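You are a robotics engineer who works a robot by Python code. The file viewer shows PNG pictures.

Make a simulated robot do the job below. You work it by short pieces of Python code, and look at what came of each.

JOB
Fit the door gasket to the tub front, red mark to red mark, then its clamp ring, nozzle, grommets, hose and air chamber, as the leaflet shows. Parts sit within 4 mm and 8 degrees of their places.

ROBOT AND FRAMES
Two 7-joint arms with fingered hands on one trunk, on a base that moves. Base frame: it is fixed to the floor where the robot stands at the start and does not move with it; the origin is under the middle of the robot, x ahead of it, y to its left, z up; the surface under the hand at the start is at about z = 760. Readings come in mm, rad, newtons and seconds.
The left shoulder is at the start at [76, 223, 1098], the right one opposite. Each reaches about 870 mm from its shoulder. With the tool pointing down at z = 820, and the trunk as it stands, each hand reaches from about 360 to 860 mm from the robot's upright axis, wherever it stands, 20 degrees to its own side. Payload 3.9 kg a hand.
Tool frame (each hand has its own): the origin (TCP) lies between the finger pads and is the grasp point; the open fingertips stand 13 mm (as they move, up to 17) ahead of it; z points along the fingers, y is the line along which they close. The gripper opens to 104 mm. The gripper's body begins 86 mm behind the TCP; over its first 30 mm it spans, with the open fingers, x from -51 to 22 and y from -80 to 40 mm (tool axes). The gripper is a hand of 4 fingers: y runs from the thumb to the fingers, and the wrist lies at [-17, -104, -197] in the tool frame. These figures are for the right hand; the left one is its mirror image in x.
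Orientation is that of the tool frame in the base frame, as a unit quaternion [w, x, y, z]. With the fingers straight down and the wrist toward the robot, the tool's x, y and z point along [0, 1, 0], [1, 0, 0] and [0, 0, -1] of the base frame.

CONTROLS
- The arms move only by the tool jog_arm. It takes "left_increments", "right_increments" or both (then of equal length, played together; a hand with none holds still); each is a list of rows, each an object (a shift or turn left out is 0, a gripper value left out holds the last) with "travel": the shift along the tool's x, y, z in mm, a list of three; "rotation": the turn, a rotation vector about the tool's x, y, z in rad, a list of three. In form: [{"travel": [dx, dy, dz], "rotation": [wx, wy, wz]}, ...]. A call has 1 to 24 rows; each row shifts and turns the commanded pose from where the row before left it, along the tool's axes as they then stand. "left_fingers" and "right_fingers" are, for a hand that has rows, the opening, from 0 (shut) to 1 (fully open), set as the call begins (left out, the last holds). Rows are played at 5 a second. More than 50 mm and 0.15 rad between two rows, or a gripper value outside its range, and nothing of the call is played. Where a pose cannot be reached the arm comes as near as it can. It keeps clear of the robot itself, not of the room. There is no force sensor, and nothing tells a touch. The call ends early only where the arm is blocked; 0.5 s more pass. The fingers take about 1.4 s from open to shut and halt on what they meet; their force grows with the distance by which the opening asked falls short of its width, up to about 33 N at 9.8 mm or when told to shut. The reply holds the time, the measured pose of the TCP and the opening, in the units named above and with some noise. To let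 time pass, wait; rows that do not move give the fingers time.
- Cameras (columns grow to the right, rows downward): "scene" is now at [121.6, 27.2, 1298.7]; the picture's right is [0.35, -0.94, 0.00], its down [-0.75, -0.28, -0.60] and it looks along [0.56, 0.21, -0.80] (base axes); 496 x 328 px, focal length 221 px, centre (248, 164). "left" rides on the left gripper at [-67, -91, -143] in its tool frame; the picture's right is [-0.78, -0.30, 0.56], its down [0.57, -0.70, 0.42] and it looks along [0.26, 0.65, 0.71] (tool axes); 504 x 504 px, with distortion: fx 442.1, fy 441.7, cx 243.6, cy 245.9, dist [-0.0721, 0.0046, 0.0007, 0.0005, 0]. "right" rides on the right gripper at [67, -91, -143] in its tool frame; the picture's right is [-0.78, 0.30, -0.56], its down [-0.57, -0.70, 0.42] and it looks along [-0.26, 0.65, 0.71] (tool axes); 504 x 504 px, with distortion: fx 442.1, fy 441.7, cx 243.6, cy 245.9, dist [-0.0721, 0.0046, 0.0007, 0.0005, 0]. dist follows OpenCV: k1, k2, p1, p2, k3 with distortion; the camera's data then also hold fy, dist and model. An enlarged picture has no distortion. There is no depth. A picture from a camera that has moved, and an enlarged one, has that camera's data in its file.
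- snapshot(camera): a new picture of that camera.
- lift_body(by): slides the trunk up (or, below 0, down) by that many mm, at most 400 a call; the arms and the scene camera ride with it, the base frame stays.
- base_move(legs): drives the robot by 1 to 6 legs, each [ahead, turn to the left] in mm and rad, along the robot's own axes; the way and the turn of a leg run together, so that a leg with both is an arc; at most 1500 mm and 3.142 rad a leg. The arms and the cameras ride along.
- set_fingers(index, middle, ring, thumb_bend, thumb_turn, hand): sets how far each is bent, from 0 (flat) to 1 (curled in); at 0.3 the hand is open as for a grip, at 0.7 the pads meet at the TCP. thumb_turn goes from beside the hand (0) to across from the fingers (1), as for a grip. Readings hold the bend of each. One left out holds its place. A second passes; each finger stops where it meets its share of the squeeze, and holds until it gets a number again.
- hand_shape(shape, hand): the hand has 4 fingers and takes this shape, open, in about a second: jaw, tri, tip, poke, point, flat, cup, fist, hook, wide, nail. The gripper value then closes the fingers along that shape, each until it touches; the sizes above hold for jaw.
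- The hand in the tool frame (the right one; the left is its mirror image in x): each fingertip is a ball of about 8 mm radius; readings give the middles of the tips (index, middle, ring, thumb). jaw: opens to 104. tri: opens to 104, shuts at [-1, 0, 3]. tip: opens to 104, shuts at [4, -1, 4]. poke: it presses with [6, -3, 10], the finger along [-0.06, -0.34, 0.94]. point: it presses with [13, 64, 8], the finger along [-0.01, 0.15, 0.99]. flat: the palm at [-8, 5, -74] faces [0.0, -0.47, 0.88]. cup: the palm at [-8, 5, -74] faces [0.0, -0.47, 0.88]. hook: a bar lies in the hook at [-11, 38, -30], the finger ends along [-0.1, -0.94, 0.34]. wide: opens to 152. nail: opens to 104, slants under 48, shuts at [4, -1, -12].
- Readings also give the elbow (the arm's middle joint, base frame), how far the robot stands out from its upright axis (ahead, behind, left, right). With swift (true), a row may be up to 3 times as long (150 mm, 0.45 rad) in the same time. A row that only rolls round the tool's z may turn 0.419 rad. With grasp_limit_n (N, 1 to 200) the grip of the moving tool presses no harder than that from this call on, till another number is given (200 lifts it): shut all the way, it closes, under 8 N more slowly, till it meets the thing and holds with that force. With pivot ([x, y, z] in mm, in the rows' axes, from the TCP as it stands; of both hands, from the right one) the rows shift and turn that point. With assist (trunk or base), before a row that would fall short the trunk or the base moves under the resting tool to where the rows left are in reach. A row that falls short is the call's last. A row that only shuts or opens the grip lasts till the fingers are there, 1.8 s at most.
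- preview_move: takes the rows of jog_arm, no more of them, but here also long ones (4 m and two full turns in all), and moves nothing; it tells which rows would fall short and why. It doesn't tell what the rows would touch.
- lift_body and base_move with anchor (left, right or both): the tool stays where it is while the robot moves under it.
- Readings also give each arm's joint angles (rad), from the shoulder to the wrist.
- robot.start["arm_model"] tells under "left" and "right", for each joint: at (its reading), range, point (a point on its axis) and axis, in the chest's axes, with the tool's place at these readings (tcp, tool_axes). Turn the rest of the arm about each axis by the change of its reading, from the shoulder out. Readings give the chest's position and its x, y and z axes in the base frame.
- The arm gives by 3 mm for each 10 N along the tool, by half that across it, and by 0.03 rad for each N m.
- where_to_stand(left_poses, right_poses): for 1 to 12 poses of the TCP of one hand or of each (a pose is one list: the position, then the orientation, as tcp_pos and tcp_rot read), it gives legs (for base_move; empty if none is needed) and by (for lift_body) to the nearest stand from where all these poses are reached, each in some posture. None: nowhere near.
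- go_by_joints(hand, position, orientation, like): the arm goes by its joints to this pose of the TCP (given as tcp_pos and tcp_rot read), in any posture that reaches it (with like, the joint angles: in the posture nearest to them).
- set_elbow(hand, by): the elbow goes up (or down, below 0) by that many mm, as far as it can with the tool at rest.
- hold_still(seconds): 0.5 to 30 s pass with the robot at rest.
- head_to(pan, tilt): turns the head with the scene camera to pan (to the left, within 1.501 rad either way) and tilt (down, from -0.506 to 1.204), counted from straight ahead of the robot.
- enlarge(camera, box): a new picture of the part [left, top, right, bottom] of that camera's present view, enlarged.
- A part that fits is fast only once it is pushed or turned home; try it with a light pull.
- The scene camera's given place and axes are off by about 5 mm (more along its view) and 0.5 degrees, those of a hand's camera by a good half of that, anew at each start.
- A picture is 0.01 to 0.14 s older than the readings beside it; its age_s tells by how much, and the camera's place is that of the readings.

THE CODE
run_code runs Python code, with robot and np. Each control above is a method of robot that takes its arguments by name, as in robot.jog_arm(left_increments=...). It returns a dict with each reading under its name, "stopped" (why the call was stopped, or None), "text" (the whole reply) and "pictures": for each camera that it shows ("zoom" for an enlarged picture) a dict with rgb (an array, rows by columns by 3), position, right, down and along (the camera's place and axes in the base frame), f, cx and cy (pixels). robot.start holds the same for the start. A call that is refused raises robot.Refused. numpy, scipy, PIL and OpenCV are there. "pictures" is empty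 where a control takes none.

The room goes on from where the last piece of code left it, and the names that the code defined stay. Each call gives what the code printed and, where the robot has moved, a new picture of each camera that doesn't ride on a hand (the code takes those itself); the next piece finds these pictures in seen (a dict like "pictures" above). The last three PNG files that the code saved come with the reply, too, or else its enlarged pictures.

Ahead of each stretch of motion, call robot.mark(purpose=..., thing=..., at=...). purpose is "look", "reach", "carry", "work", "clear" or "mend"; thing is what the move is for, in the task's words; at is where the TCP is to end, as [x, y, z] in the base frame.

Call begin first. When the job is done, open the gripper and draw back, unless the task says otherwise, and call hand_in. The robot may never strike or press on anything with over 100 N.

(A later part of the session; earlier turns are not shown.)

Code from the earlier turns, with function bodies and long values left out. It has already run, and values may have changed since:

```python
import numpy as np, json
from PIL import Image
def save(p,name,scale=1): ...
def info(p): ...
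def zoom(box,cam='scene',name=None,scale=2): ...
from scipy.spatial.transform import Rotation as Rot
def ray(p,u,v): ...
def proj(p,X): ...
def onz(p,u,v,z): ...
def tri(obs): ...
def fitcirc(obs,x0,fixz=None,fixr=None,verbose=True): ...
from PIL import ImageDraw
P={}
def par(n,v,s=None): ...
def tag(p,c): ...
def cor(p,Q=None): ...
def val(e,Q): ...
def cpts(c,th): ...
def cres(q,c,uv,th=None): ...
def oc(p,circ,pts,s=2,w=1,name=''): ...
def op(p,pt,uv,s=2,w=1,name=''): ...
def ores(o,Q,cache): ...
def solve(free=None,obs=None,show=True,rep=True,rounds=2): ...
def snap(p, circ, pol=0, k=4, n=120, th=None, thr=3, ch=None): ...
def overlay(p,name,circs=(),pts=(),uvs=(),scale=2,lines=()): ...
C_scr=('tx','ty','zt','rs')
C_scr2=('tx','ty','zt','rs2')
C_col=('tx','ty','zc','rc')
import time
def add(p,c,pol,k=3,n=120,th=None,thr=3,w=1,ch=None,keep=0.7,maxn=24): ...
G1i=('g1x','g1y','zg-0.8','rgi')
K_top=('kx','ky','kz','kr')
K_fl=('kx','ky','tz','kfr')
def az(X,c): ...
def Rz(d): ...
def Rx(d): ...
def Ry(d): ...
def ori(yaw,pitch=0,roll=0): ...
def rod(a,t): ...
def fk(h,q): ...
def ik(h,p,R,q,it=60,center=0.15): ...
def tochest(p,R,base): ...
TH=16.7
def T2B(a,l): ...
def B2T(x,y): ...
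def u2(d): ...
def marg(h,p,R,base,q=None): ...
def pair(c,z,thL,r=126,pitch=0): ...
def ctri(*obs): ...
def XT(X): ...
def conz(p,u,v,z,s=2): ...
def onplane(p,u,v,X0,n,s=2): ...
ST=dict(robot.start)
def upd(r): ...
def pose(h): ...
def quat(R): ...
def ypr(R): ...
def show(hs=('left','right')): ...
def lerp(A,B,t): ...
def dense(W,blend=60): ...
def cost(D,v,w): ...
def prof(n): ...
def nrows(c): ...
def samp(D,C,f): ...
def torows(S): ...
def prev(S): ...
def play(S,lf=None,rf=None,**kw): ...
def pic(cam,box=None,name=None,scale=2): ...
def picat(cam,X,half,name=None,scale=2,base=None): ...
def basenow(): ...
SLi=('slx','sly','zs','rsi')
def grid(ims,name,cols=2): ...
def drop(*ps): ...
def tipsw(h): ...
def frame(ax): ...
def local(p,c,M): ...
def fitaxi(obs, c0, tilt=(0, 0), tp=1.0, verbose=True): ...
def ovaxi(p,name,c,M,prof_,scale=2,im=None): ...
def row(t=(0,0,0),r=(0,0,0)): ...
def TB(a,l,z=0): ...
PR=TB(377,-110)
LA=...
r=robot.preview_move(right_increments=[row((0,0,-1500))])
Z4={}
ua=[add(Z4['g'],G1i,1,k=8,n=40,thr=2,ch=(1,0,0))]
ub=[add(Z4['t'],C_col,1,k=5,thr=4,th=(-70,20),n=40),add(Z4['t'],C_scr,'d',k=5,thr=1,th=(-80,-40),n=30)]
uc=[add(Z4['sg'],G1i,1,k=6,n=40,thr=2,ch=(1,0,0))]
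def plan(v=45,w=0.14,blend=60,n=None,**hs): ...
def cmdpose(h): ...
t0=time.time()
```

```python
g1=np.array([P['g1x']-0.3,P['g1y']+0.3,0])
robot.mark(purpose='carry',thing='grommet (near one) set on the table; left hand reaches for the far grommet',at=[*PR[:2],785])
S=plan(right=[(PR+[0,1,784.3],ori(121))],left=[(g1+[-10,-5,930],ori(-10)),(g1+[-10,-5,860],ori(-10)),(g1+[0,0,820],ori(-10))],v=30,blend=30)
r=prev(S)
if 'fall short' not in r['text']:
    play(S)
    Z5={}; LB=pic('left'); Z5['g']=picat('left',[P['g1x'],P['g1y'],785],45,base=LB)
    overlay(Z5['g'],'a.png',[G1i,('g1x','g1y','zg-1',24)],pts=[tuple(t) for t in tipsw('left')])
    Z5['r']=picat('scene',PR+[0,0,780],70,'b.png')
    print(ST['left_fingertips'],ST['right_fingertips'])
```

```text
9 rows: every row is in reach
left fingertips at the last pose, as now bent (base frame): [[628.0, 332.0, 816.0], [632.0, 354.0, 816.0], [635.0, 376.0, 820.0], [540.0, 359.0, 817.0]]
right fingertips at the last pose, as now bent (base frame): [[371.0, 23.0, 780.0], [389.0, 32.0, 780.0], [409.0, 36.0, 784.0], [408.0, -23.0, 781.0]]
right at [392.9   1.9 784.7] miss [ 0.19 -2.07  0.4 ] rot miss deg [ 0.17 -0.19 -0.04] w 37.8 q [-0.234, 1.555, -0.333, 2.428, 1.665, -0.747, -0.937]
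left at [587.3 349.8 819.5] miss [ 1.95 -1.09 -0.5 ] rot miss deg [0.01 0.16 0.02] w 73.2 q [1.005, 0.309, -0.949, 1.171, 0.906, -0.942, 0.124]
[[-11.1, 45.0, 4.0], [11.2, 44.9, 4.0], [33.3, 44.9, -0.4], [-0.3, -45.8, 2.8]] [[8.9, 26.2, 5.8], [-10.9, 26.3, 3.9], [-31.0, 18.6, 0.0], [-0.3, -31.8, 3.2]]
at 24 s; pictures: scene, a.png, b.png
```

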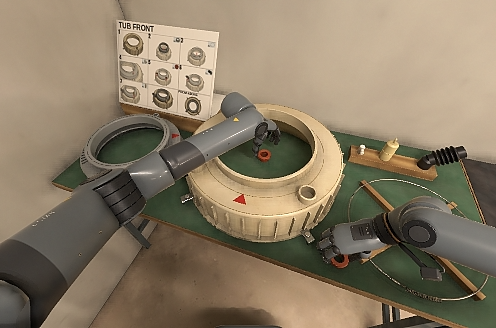

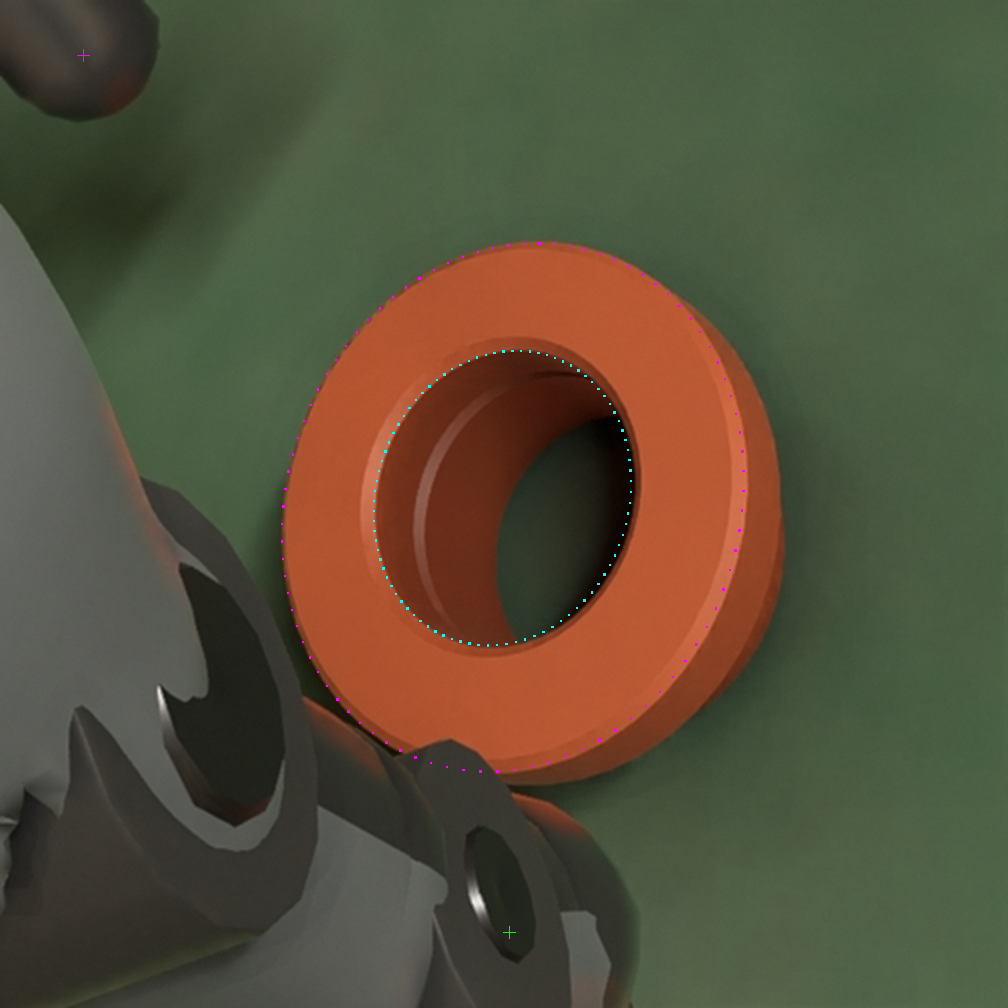

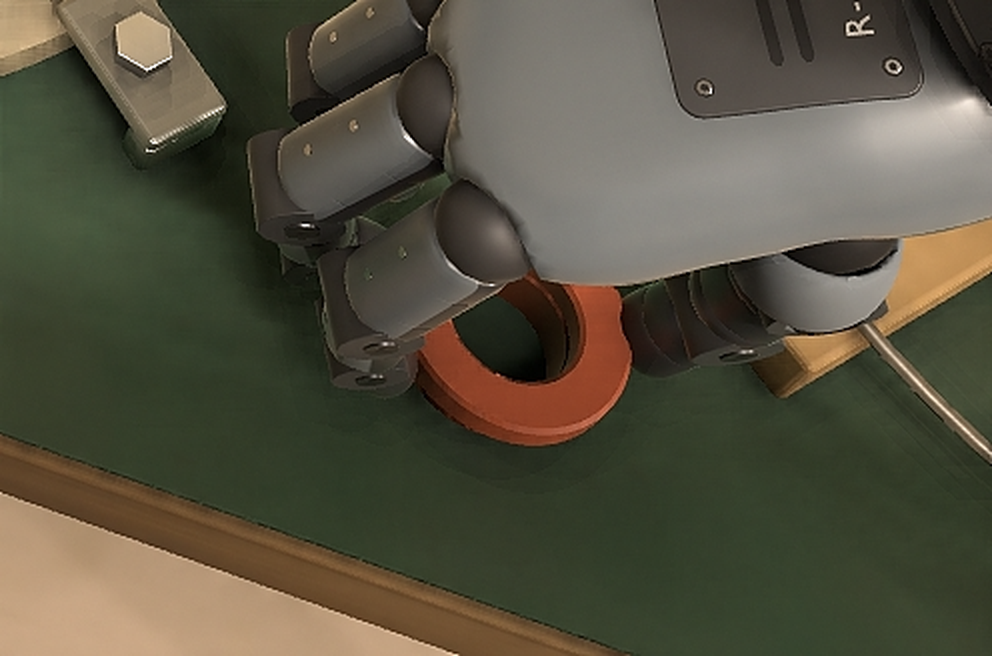

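```python
add(Z5['g'],G1i,1,k=3,n=60,thr=1.5,ch=(1,0,0))
robot.mark(purpose='reach',thing='grommet (far one); right hand lets go of the first',at=[*g1[:2],785.5])
S=plan(left=[(g1+[-1.2,0.8,786],ori(-10))],v=12); S['right']=[pose('right')]*len(S['left'])
play(S,rf=0.55)
Z5['g2']=picat('left',[P['g1x'],P['g1y'],785],45)
overlay(Z5['g2'],'a.png',[G1i,('g1x','g1y','zg-1',24)],pts=[tuple(t) for t in tipsw('left')])
Z5['r']=picat('scene',PR+[0,0,780],70,'b.png')
print(ST['left_fingertips'],ST['right_fingertips'])
```

```text
left at [584.  352.2 783.7] miss [-0.15  0.51 -2.3 ] rot miss deg [0.01 0.16 0.02] w 73.2 q [0.972, 0.281, -0.969, 1.105, 0.895, -0.876, 0.093]
right at [392.    2.3 785. ] miss [-0.9  0.4  0.3] rot miss deg [-0.03  0.11  0.11] w 58.2 q [-0.234, 1.553, -0.337, 2.428, 1.663, -0.749, -0.937]
[[-11.1, 45.0, 4.0], [11.2, 44.9, 4.0], [33.3, 44.9, -0.4], [-0.3, -45.8, 2.8]] [[10.0, 37.0, 4.2], [-11.3, 35.6, 3.8], [-33.2, 36.2, 0.7], [-0.2, -38.1, 2.8]]
at 26 s; pictures: scene, a.png, b.png
```

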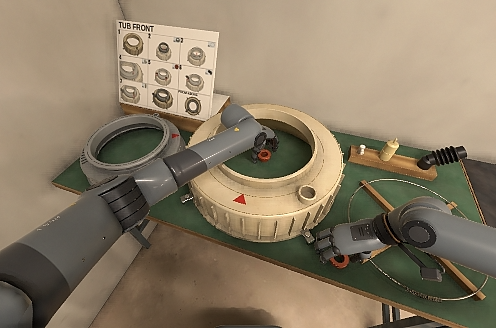

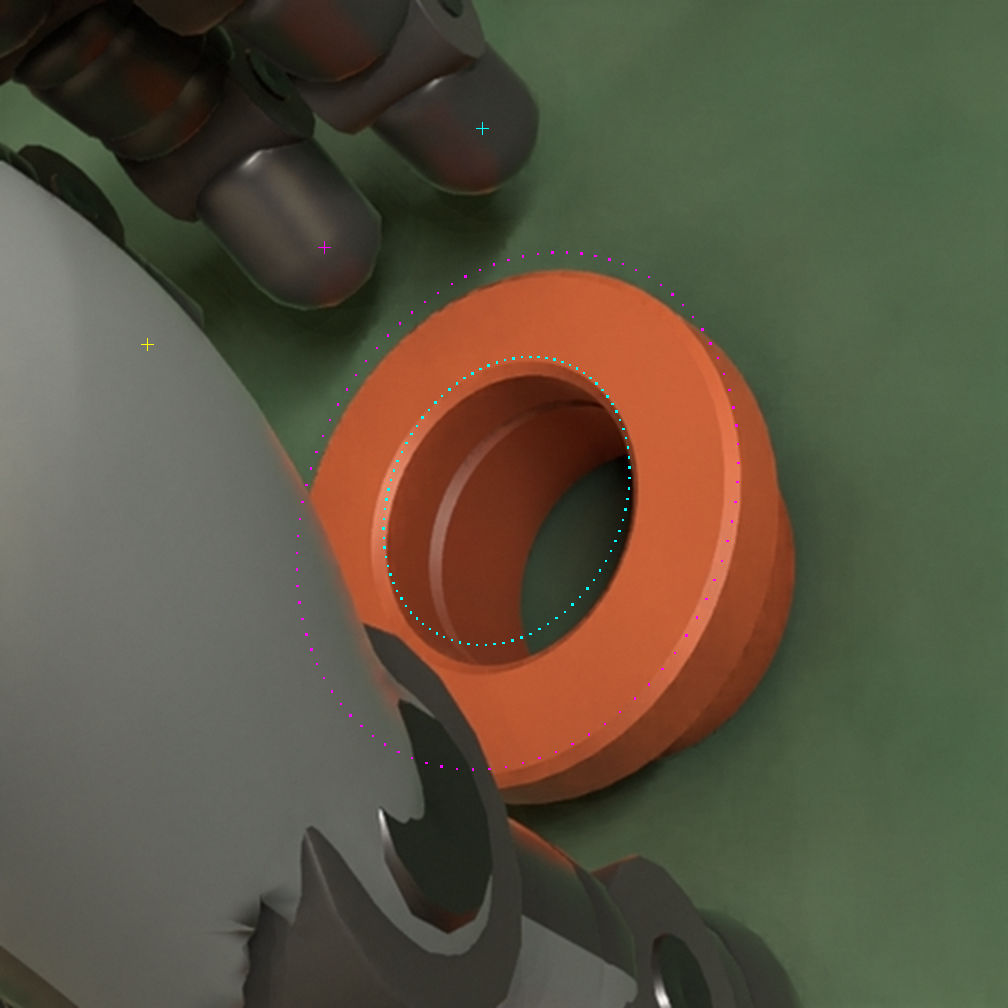

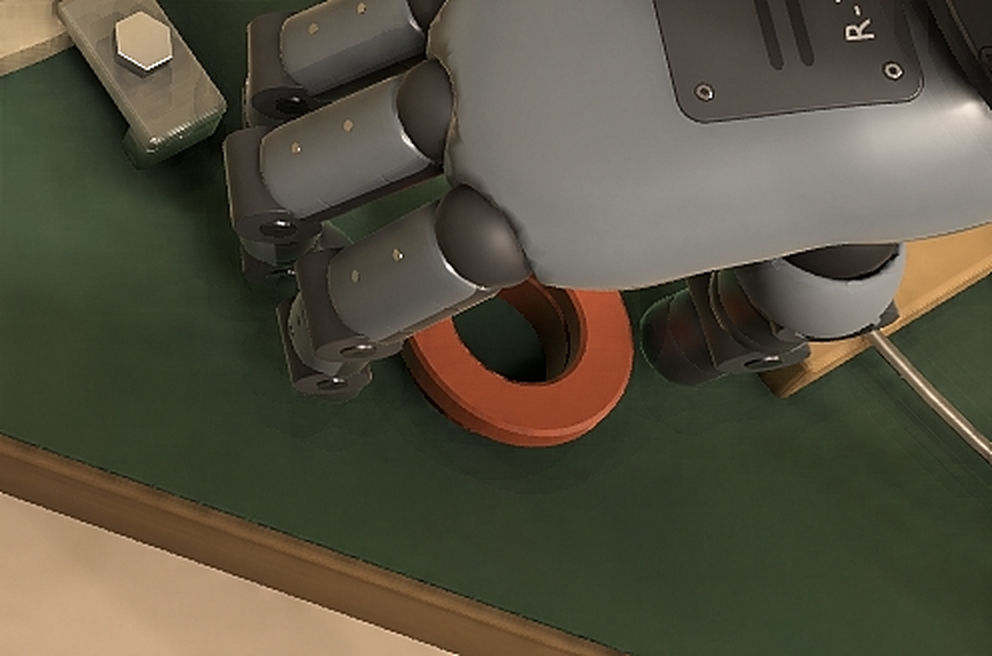

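```python
robot.mark(purpose='reach',thing='grommet (far one); right hand draws back',at=[*g1[:2],785.5])
S=plan(right=[(PR+[0,0,850],ori(121)),(TB(450,-135,935),ori(121))],v=35,blend=40); n=len(S['right'])-1
prev(S)
r=upd(robot.jog_arm(right_increments=torows(S['right']),left_increments=[row()]*n,left_fingers=0.36,grasp_limit_n=15))
show(); print(ST['left_fingertips'])
q=picat('left',[P['g1x'],P['g1y'],785],45,'a.png')
```

```text
8 rows: every row is in reach
right fingertips at the last pose, as now bent (base frame): [[442.0, 27.0, 930.0], [461.0, 37.0, 931.0], [480.0, 48.0, 934.0], [490.0, -33.0, 932.0]]
left [584.2 352.  783.8] ypr [-9.98  0.16 -0.01] w 39.8 q [0.97, 0.278, -0.97, 1.096, 0.895, -0.869, 0.089] elbow [134.5, 387.8, 1014.7]
right [468.3  -2.3 934.3] ypr [121.07   0.03  -0.11] w 58.2 q [-0.452, 1.688, 0.401, 2.285, 2.199, -1.07, -1.038] elbow [355.2, -376.1, 1196.5]
base [-2.2, -0.2, 0.62] chest [-0.2, -0.9, 1158.6] t 28.0
[[-9.0, 30.2, 5.3], [10.3, 27.9, 3.6], [31.7, 23.1, -0.3], [-0.1, -27.5, 2.8]]
at 28 s; pictures: scene, a.png
```

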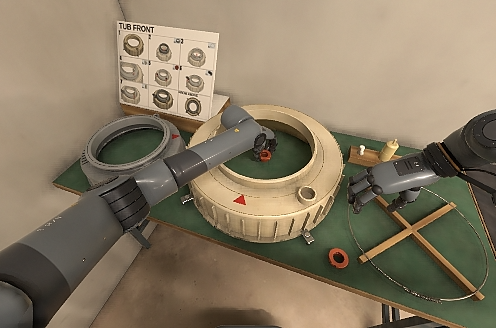

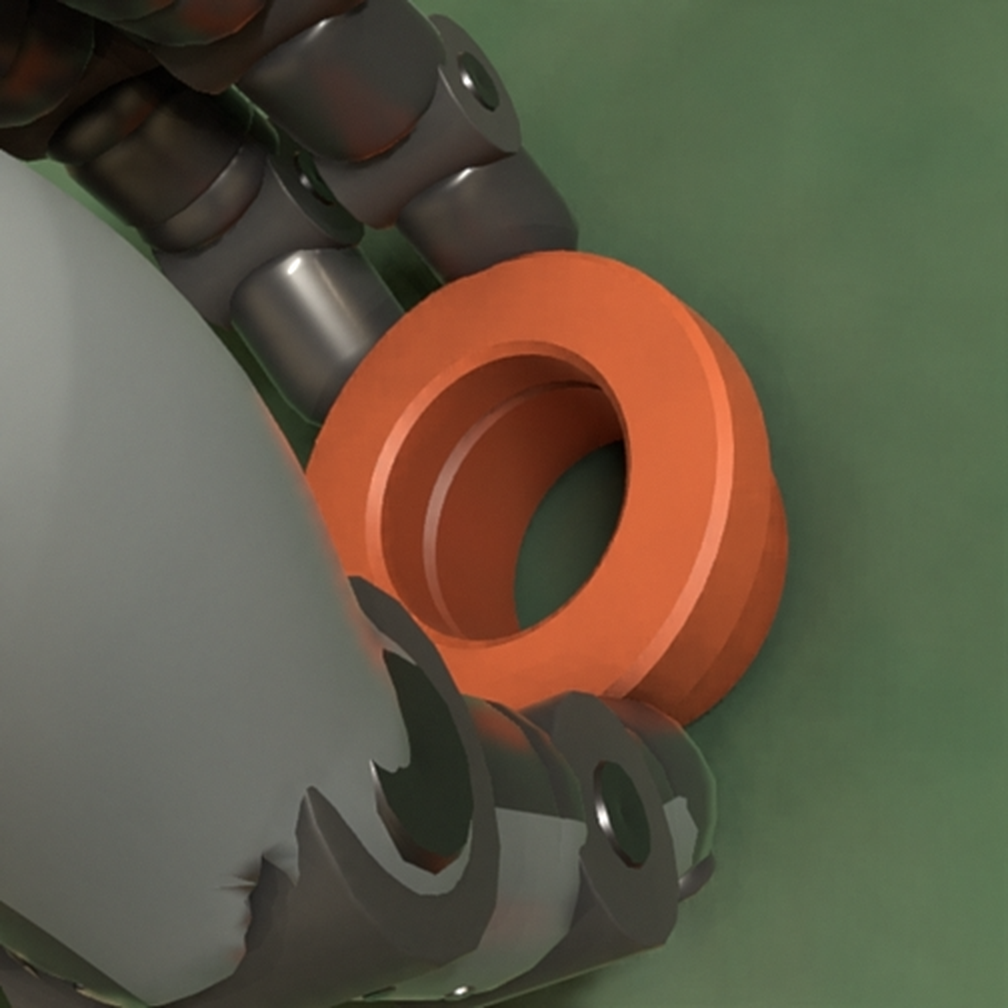

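```python
KC=np.array([P['kx'],P['ky'],0]); TC=np.array([P['tx'],P['ty'],0])
def stand(a,l,h,cz): return (*T2B(a,l),h+TH,cz)
def evalplan(a,l,h1,h2,thL,pitch,cz1=1158,cz2=1278,verbose=False):
    out=[]; qs={}
    seq=[(pair(KC,840,thL+TH,pitch=pitch),stand(a,l,h1,cz1)),(pair(KC,890,thL+TH,pitch=pitch),stand(a,l,h1,cz1)),(pair(TC,1010,thL+TH-125.3,pitch=pitch),stand(a,l,h2,cz2)),(pair(TC,959,thL+TH-125.3,pitch=pitch),stand(a,l,h2,cz2))]
    for pr,b in seq:
        for h in pr:
            m,q,pts=marg(h,*pr[h],b); out.append(round(float(m),2))
            if verbose:
                W=[XT(Rz(b[2])@x+[b[0],b[1],b[3]]).round() for x in pts[[3,5]]]; print(h,q,'elbow,wrist (table)',W)
    return out
print((ori(0,10)@[0,-104,-197]))
for a,l in [(80,220),(60,250),(100,250)]:
  for h1,h2 in [(45,-22),(52,-22),(42,-15)]:
    for pitch in (0,10):
        print(a,l,h1,h2,pitch,evalplan(a,l,h1,h2,156,pitch))
```

```text
[-68.21   0.   212.07]
80 220 45 -22 0 [0.6, 0.46, 0.54, 0.42, 0.25, 0.2, 0.29, 0.28]
80 220 45 -22 10 [0.65, 0.52, 0.6, 0.47, 0.34, 0.28, 0.39, 0.35]
80 220 52 -22 0 [0.72, 0.49, 0.66, 0.44, 0.25, 0.2, 0.29, 0.28]
80 220 52 -22 10 [0.77, 0.54, 0.71, 0.49, 0.34, 0.28, 0.39, 0.35]
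80 220 42 -15 0 [0.55, 0.39, 0.5, 0.4, 0.22, 0.11, 0.26, 0.19]
80 220 42 -15 10 [0.6, 0.51, 0.55, 0.46, 0.32, 0.18, 0.37, 0.25]
60 250 45 -22 0 [0.59, 0.44, 0.53, 0.39, 0.22, 0.26, 0.27, 0.33]
60 250 45 -22 10 [0.65, 0.51, 0.6, 0.45, 0.32, 0.34, 0.38, 0.41]
60 250 52 -22 0 [0.71, 0.47, 0.65, 0.42, 0.22, 0.26, 0.27, 0.33]
60 250 52 -22 10 [0.78, 0.53, 0.72, 0.47, 0.32, 0.34, 0.38, 0.41]
60 250 42 -15 0 [0.54, 0.42, 0.49, 0.38, 0.18, 0.16, -0.09, 0.24]
60 250 42 -15 10 [0.6, 0.5, 0.55, 0.44, 0.3, 0.24, 0.36, 0.3]
100 250 45 -22 0 [0.46, 0.5, 0.41, 0.46, 0.29, 0.12, 0.33, 0.2]
100 250 45 -22 10 [0.51, 0.55, 0.46, 0.5, 0.37, 0.2, 0.42, 0.27]
100 250 52 -22 0 [0.57, 0.53, 0.52, 0.48, 0.29, 0.12, 0.33, 0.2]
100 250 52 -22 10 [0.63, 0.58, 0.57, 0.52, 0.37, 0.2, 0.42, 0.27]
100 250 42 -15 0 [0.42, 0.49, 0.36, 0.45, 0.26, 0.03, 0.31, 0.11]
100 250 42 -15 10 [0.46, 0.54, 0.41, 0.49, 0.35, 0.1, 0.4, 0.17]
at 28 s; pictures: none, as the robot has not moved
```

```python
pm=Z4['mark']
im=Image.fromarray(pm['rgb']).crop((130,30,504,300)).resize((374*3,270*3),Image.LANCZOS); im.save('a.png')
def silh(p,pts,c,s=1,off=(0,0),box=(100,190,755,865),name='b.png',sc=9,im=None,col='black'):
    if im is None:
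        im=Image.new('RGB',(int((box[1]-box[0])*sc),int((box[3]-box[2])*sc)),'white'); d=ImageDraw.Draw(im)
        for r_ in range(int(np.ceil(box[0]/10)*10),int(box[1]),10): d.line([(r_-box[0])*sc,0,(r_-box[0])*sc,im.height],fill='lightblue'); d.text(((r_-box[0])*sc+2,2),str(r_),fill='blue')
        for z_ in range(int(np.ceil(box[2]/10)*10),int(box[3]),10): d.line([0,(box[3]-z_)*sc,im.width,(box[3]-z_)*sc],fill='lightblue'); d.text((2,(box[3]-z_)*sc),str(z_),fill='blue')
    d=ImageDraw.Draw(im); q=cor(p)
    for u,v in pts:
        o,dd=ray(q,u/s+off[0],v/s+off[1]); X=o+np.arange(50,1300,2)[:,None]*dd
        r_=np.hypot(X[:,0]-c[0],X[:,1]-c[1]); d.line(np.stack([(r_-box[0])*sc,(box[3]-X[:,2])*sc],1).ravel().tolist(),fill=col)
    if name: im.save(name)
    return im
```

```text
at 28 s; pictures: a.png
```

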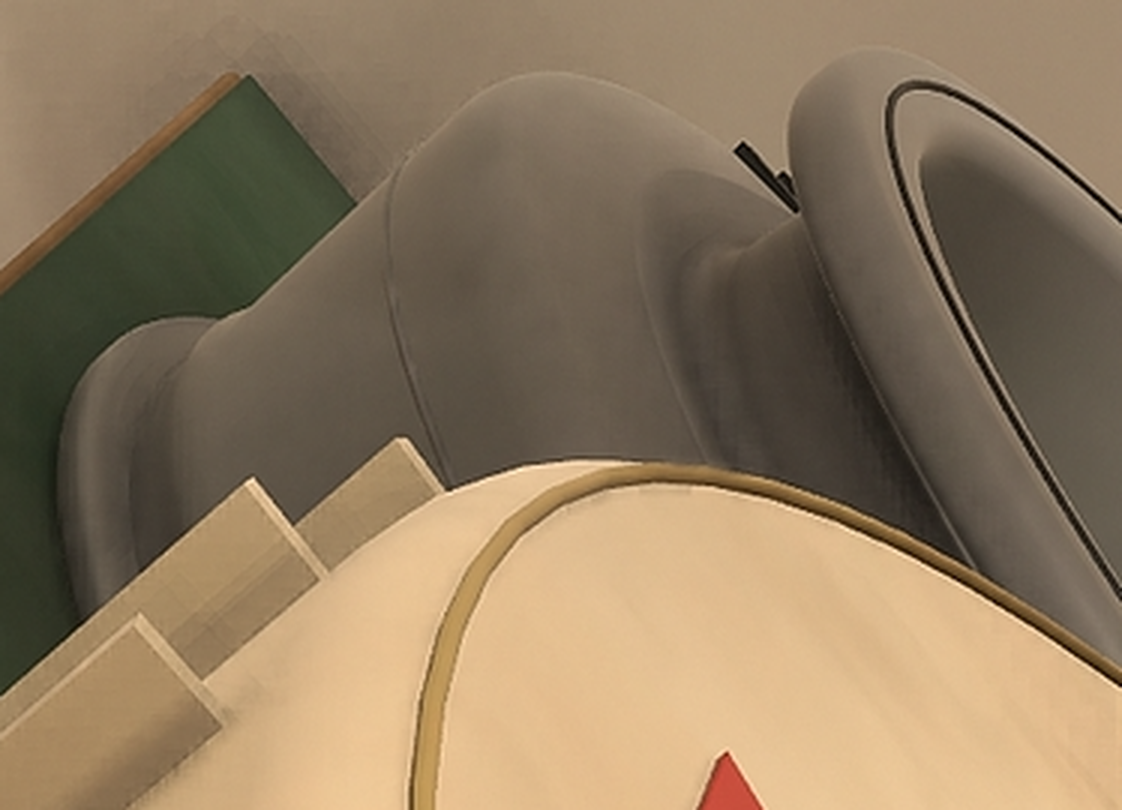

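```python
kc=(P['kx'],P['ky'])
im=silh(pm,[(80,615),(57,490),(75,385),(120,338),(180,317),(215,319)],kc,3,(130,30),name=None,col='red')
im=silh(pm,[(245,307),(300,262),(355,205),(410,153),(465,103),(510,78),(550,71),(600,83),(660,113),(730,160)],kc,3,(130,30),name=None,im=im)
im=silh(pm,[(730,252),(765,238),(800,218)],kc,3,(130,30),name=None,im=im,col='green')
im=silh(pm,[(970,560),(880,400),(803,220),(788,130),(810,75),(870,45),(930,62),(1020,125),(1115,210)],kc,3,(130,30),name=None,im=im,col='magenta')
im=silh(pm,[(921,165),(940,250),(1020,400),(1115,560)],kc,3,(130,30),im=im,col='orange')
overlay(pm,'a.png',[K_top])
```

```text
at 28 s; pictures: b.png, a.png
```

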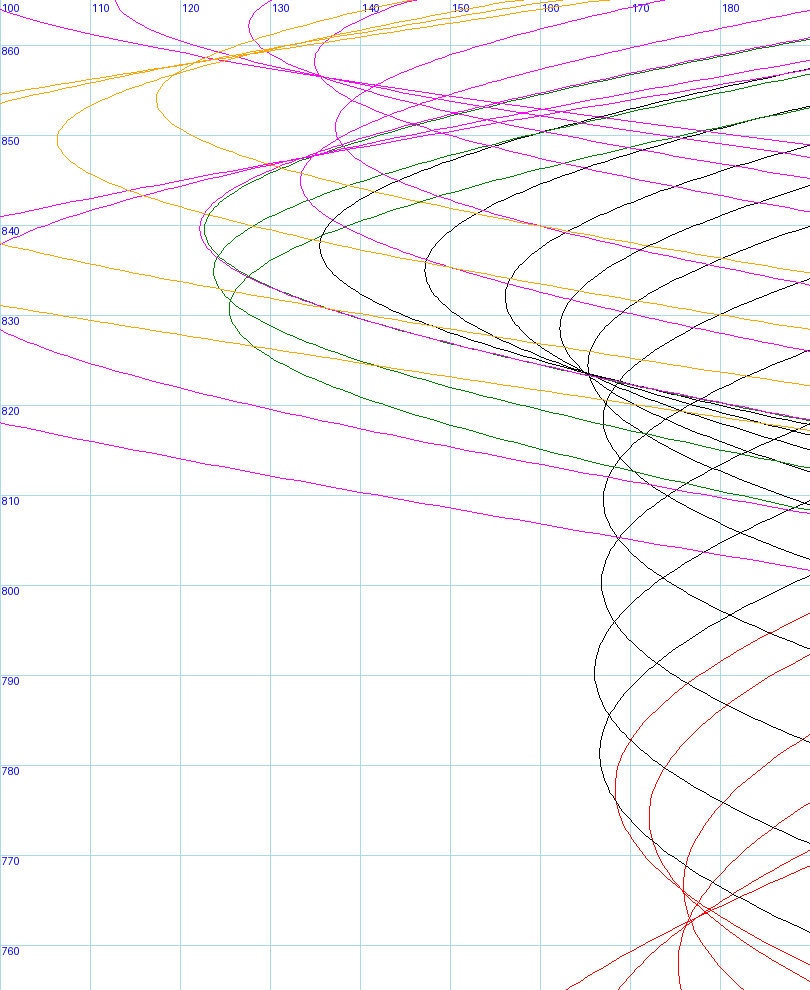

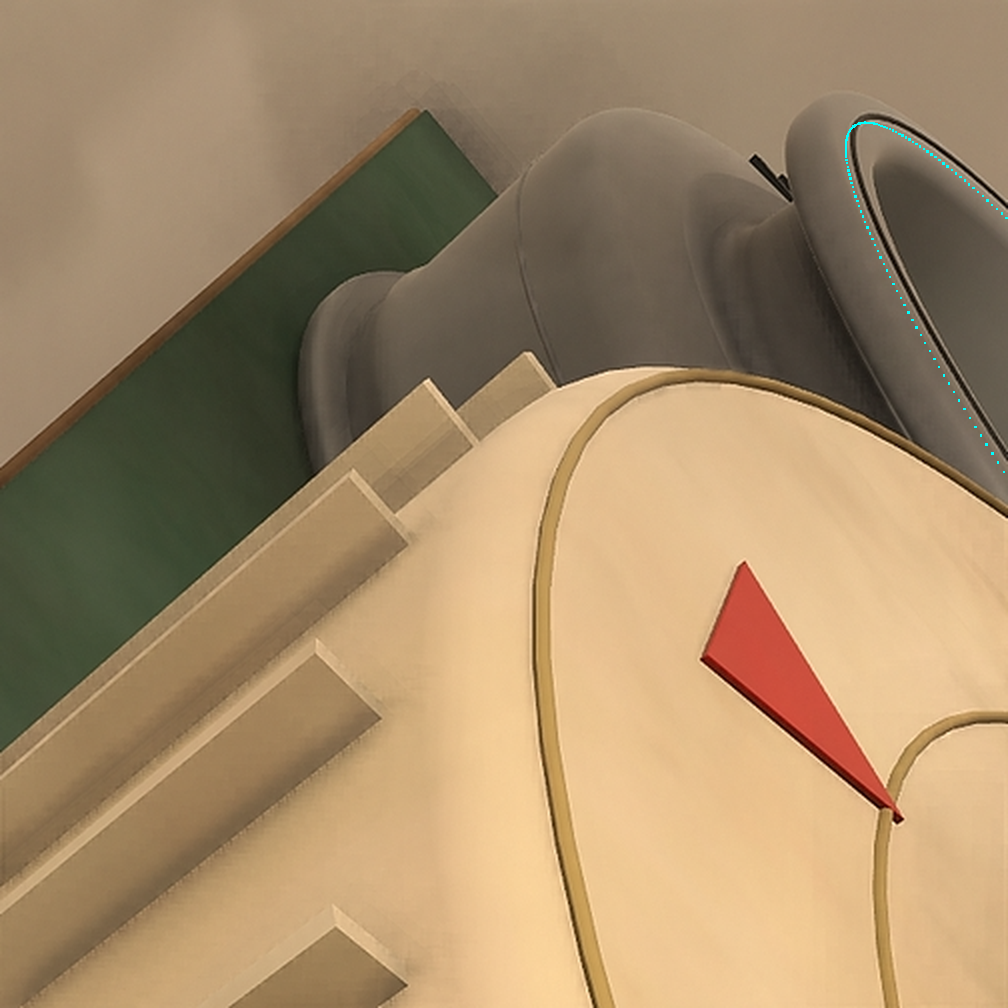

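```python
PL=TB(386,420)
BA_=stand(70,230,44,1158); PITCH=8; THL=156+TH
def rebase(pR,b_from,b_to):
    pc,Rc=tochest(pR[0],pR[1],b_from); M=Rz(b_to[2]); return M@pc+[b_to[0],b_to[1],b_to[3]],M@Rc
pre=pair(KC,985,THL,r=127,pitch=PITCH); bn=basenow(); bn=(bn[0],bn[1],bn[2],1158)
preR=rebase(pre['right'],BA_,bn); preL=rebase(pre['left'],BA_,bn); print(XT(preR[0]),ypr(preR[1]),XT(preL[0]),ypr(preL[1]))
p,R=cmdpose('left'); zL=pose('left')[0][2]
WL=[(np.r_[p[0]-8,p[1]-3,975],ori(-10)),(TB(420,395,975),ori(-8)),(PL+[0,0,870],ori(-8)),(PL+[0,0,800],ori(-8))]
S=plan(left=WL,blend=55); n=len(S['left'])-1
S2_=plan(right=[(TB(560,-70,985),ori(126,5)),preR],n=n-7); S['right']=[S2_['right'][0]]*7+S2_['right']
r=prev(S); print(min(np.linalg.norm(a[0]-b[0]) for a,b in zip(S['left'],S['right'])))
if 'fall short' not in r['text']:
    robot.mark(purpose='carry',thing='grommet (far one), out of the tub to the table',at=[*PL[:2],785])
    play(S); show()
    LC=pic('left',name='a.png',scale=1.5)
```

```text
[653.63  58.09 985.  ] [147.62   8.     0.  ] [487.26 250.02 985.  ] [-32.38   8.     0.  ]
18 rows: every row is in reach
left fingertips at the last pose, as now bent (base frame): [[278.0, 500.0, 796.0], [278.0, 520.0, 796.0], [276.0, 540.0, 800.0], [222.0, 517.0, 797.0]]
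right fingertips at the last pose, as now bent (base frame): [[574.0, 254.0, 975.0], [586.0, 272.0, 976.0], [597.0, 290.0, 979.0], [642.0, 223.0, 988.0]]
366.4716992504282
left at [249.1 514.2 801.2] miss [0.07 0.99 1.2 ] rot miss deg [-0.16  0.01  0.13] w 38.8 q [0.04, 1.107, -0.318, 2.073, 1.161, -0.939, -0.202]
right at [608.3 241.7 985.1] miss [-1.07 -1.77  0.1 ] rot miss deg [-0.14  0.28  0.11] w 58.2 q [1.225, 0.719, -0.731, 1.171, 1.74, -1.752, -1.258]
left [249.1 514.2 801.2] ypr [-7.87 -0.01 -0.16] w 38.8 q [0.04, 1.107, -0.318, 2.073, 1.161, -0.939, -0.202] elbow [-189.7, 452.1, 1019.3]
right [608.3 241.7 985.1] ypr [147.77   7.84   0.27] w 58.2 q [1.225, 0.719, -0.731, 1.171, 1.74, -1.752, -1.258] elbow [480.8, -68.4, 1130.4]
base [-2.2, -0.2, 0.62] chest [-0.1, 0.1, 1155.5] t 32.2
at 32 s; pictures: scene, a.png
```

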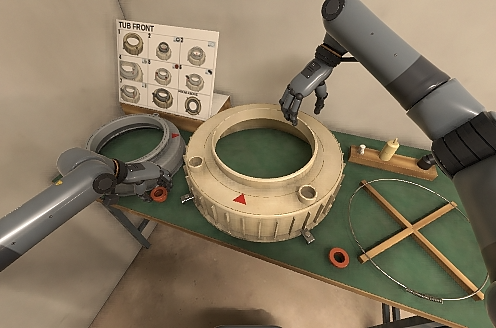

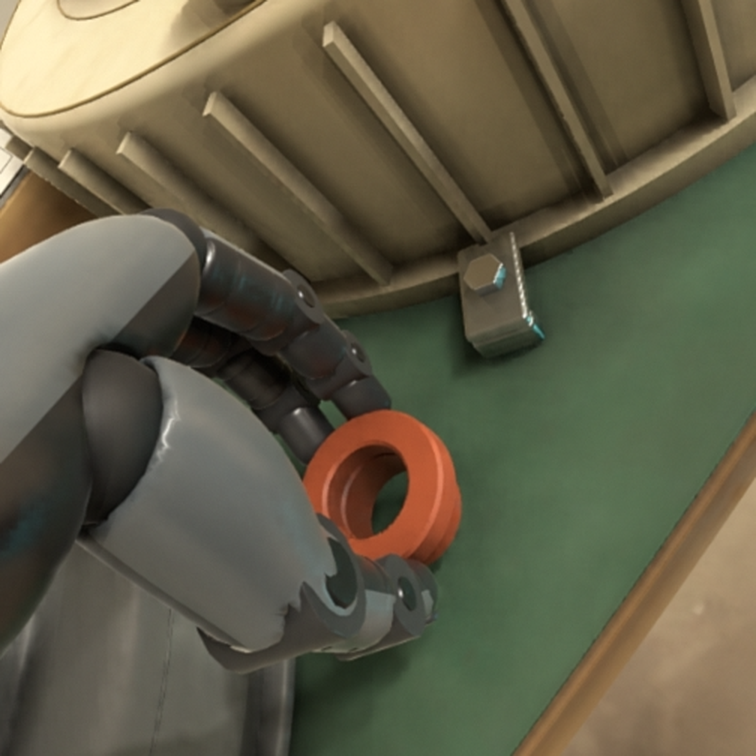

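```python
play(plan(left=[(PL+[0,0,784.3],ori(-8))],v=9))
robot.mark(purpose='clear',thing='grommet (far one), on the table',at=[float(x) for x in preL[0]])
upd(robot.jog_arm(left_increments=[row()],left_fingers=0.55))
print(ST['left_gripper_width'])
S=plan(left=[(PL+[0,0,900],ori(-8)),(PL+[15,-15,985],ori(-12,3)),preL],blend=50)
r=prev(S)
if 'fall short' not in r['text']: play(S)
show(); print(ST['stands out'])
```

```text
left at [248.9 513.2 785.1] miss [-0.13 -0.01  0.8 ] rot miss deg [-0.16  0.01  0.13] w 38.8 q [0.038, 1.084, -0.344, 2.051, 1.136, -0.918, -0.213]
57.2
11 rows: every row is in reach
left fingertips at the last pose, as now bent (base frame): [[420.0, 352.0, 976.0], [431.0, 370.0, 976.0], [443.0, 388.0, 980.0], [364.0, 399.0, 987.0]]
left at [394.7 377.3 985.6] miss [-0.16 -2.2   0.6 ] rot miss deg [-0.02  0.02  0.29] w 57.5 q [0.908, 0.857, -0.634, 1.97, 1.386, -1.464, -0.084]
left [394.7 377.3 985.6] ypr [-32.09   8.01  -0.03] w 57.5 q [0.908, 0.857, -0.634, 1.97, 1.386, -1.464, -0.084] elbow [18.2, 493.9, 1069.5]
right [607.9 241.7 985.1] ypr [147.82   7.8    0.11] w 58.2 q [1.223, 0.721, -0.73, 1.178, 1.74, -1.751, -1.257] elbow [482.0, -69.5, 1129.9]
base [-2.2, -0.2, 0.62] chest [-0.0, 0.0, 1155.5] t 36.9
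[733.0, 238.0, 470.0, 415.0]
at 37 s; pictures: scene
```

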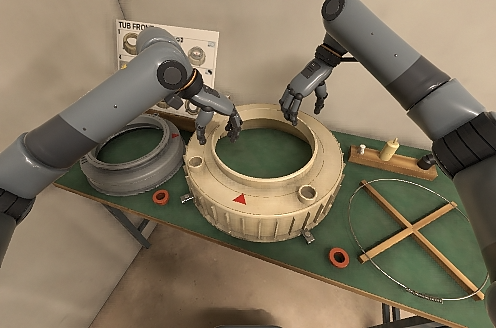

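```python
print(evalplan(85,205,46,-16,156,8,verbose=True))
def arc_to(a,l,h):
    x,y,hd=ST['robot x, y, heading']; hd=np.radians(basenow()[2]); t=T2B(a,l)-[x,y]; ch=np.arctan2(t[1],t[0]); c=np.linalg.norm(t)
    hf=np.radians(h+TH); turn=2*(hf-ch); hs=hf-turn; Lg=c*(turn/2)/np.sin(turn/2)
    return [[0.,float(hs-hd)],[float(Lg),float(turn)]]
legs=arc_to(85,205,46); print(legs)
def sweep(legs,pts):
    x,y,_=ST['robot x, y, heading']; hd=np.radians(basenow()[2]); out=[]
    loc=[Rz(-np.degrees(hd))@(np.array(p_)-[x,y,0]) for p_ in pts]
    for Lg,t in legs:
        for i in range(20):
            hd+=t/40; x+=Lg/20*np.cos(hd); y+=Lg/20*np.sin(hd); hd+=t/40
            out.append([XT(Rz(np.degrees(hd))@p_+[x,y,0]) for p_ in loc]+[XT([x,y,0])])
    return np.array(out),(B2T(x,y),np.degrees(hd)-TH)
def keypts():
    o=[]
    for h,sx in(('left',1),('right',-1)):
        p,R=pose(h); o+=[p,p+R@[17*sx,-104,-197],ST[h+'_elbow']]
    return o
sw,end=sweep(legs,keypts()); print(end); print('max l',sw[:,:,1].max(0),'max a',sw[:,:,0].max(0))
```

```text
left [ 0.74  0.82 -0.82  1.84  1.24 -1.2  -0.28] elbow,wrist (table) [array([  -7.,  677., 1030.]), array([ 344.,  710., 1049.])]
right [ 1.1   0.63 -0.91  1.06  1.69 -1.49 -1.39] elbow,wrist (table) [array([ 558.,  231., 1084.]), array([ 713.,  545., 1049.])]
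left [ 0.81  0.87 -0.78  1.89  1.32 -1.27 -0.23] elbow,wrist (table) [array([  -5.,  688., 1052.]), array([ 344.,  710., 1099.])]
right [ 1.15  0.69 -0.9   1.13  1.74 -1.54 -1.33] elbow,wrist (table) [array([ 566.,  225., 1106.]), array([ 713.,  545., 1099.])]
left [ 1.12  0.82 -0.94  1.29  1.83 -1.7  -1.65] elbow,wrist (table) [array([ 506.,  464., 1231.]), array([ 783.,  246., 1219.])]
right [ 0.75  0.8  -1.02  2.34  0.77 -1.39  0.69] elbow,wrist (table) [array([ 244., -244., 1143.]), array([ 436.,   40., 1219.])]
left [ 1.06  0.76 -0.95  1.23  1.76 -1.65 -1.71] elbow,wrist (table) [array([ 502.,  455., 1207.]), array([ 783.,  246., 1168.])]
right [ 0.63  0.76 -1.06  2.26  0.63 -1.32  0.63] elbow,wrist (table) [array([ 223., -234., 1112.]), array([ 436.,   40., 1168.])]
[0.68, 0.52, 0.62, 0.46, 0.31, 0.17, 0.36, 0.25]
[[0.0, 1.2029118722182048], [227.37489016268822, -0.7302697663825071]]
(array([ 85.  , 205.01]), 45.999999999999886)
max l [655.15 692.46 694.7  643.52 676.1  340.69 205.01] max a [470.71 429.77 130.97 647.14 718.84 573.77  85.  ]
at 37 s; pictures: none, as the robot has not moved
```

```python
robot.mark(purpose='reach',thing='door gasket',at=[float(x) for x in pair(KC,845,THL,r=127)['left'][0]])
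r=upd(robot.base_move(legs=legs)); show(); print(XT([*basenow()[:2],0]),basenow()[2]-TH,ST['stands out'])
print([XT(p_) for p_ in keypts()])
LD=pic('left',name='a.png',scale=1.5); RD=pic('right',name='b.png',scale=1.5)
```

```text
left [234.5 722.5 986.2] ypr [-8.05  7.89  0.01] w 57.5 q [0.904, 0.859, -0.63, 1.97, 1.391, -1.461, -0.094] elbow [-162.1, 672.0, 1073.4]
right [482.6 687.4 986.1] ypr [172.35   7.95  -0.21] w 58.2 q [1.218, 0.723, -0.726, 1.185, 1.737, -1.747, -1.255] elbow [498.0, 353.9, 1127.7]
base [30.2, 217.7, 1.051] chest [30.0, 214.2, 1155.3] t 42.8
[ 90.29 196.54   0.  ] 43.563646870025195 [732.0, 235.0, 471.0, 416.0]
[array([432.23, 624.64, 986.2 ]), array([ 370.32,  671.84, 1195.61]), array([  37.84,  690.24, 1073.4 ]), array([659.78, 519.73, 986.1 ]), array([ 735.5 ,  503.33, 1195.65]), array([ 578.69,  195.87, 1127.7 ])]
at 43 s; pictures: scene, a.png, b.png
```

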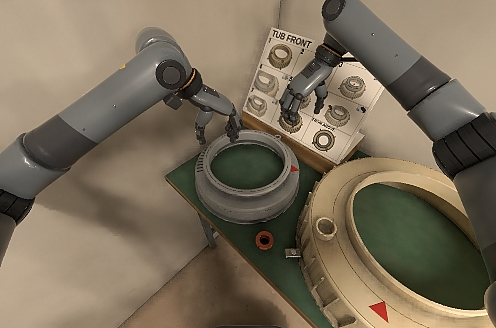

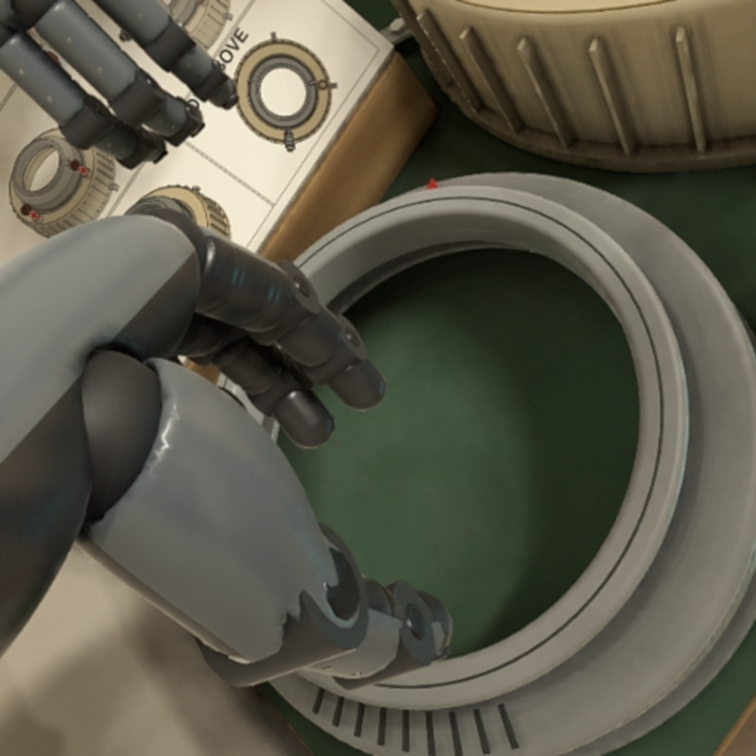

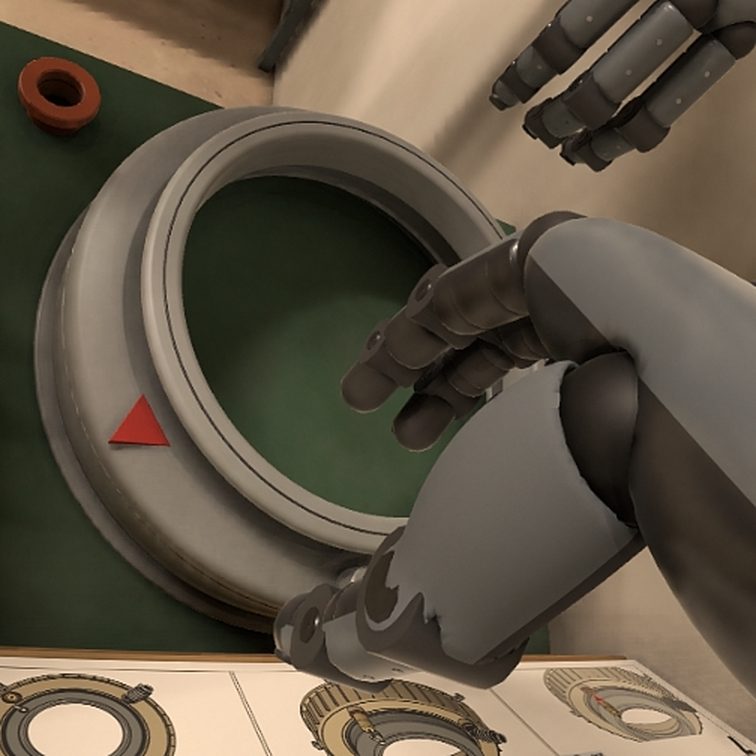

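```python
S6=tag(seen['scene'],'scene'); Z6={}
Z6['k']=pic('scene',[180,125,315,225]); Z6['t']=pic('scene',[285,150,496,328]); Z6['sockL']=picat('scene',[P['slx'],P['sly'],900],35,base=S6)
Z6['kmark']=pic('scene',[262,135,316,182]); Z6['above']=pic('left',[140,10,240,110]); Z6['Rmark']=pic('right',[50,240,140,330]); Z6['Rleaf']=pic('right',[0,404,130,504]); Z6['Rfin']=pic('right',[190,380,345,504])
Z6['Lk']=pic('left',[150,110,504,464]); Z6['Rk']=pic('right',[10,55,350,395]); Z6['Sab']=pic('scene',[303,122,345,156])
grid([overlay(Z6['k'],None,[K_top,K_fl],scale=1),overlay(Z6['t'],None,[C_scr,C_scr2,C_col,SLi],scale=1),overlay(Z6['Lk'],None,[K_top],scale=1),overlay(Z6['Rk'],None,[K_top,K_fl],scale=1)],'a.png')
save(Z6['above'],'b.png',2); save(Z6['Rmark'],'c.png',2)
```

```text
at 43 s; pictures: a.png, b.png, c.png
```

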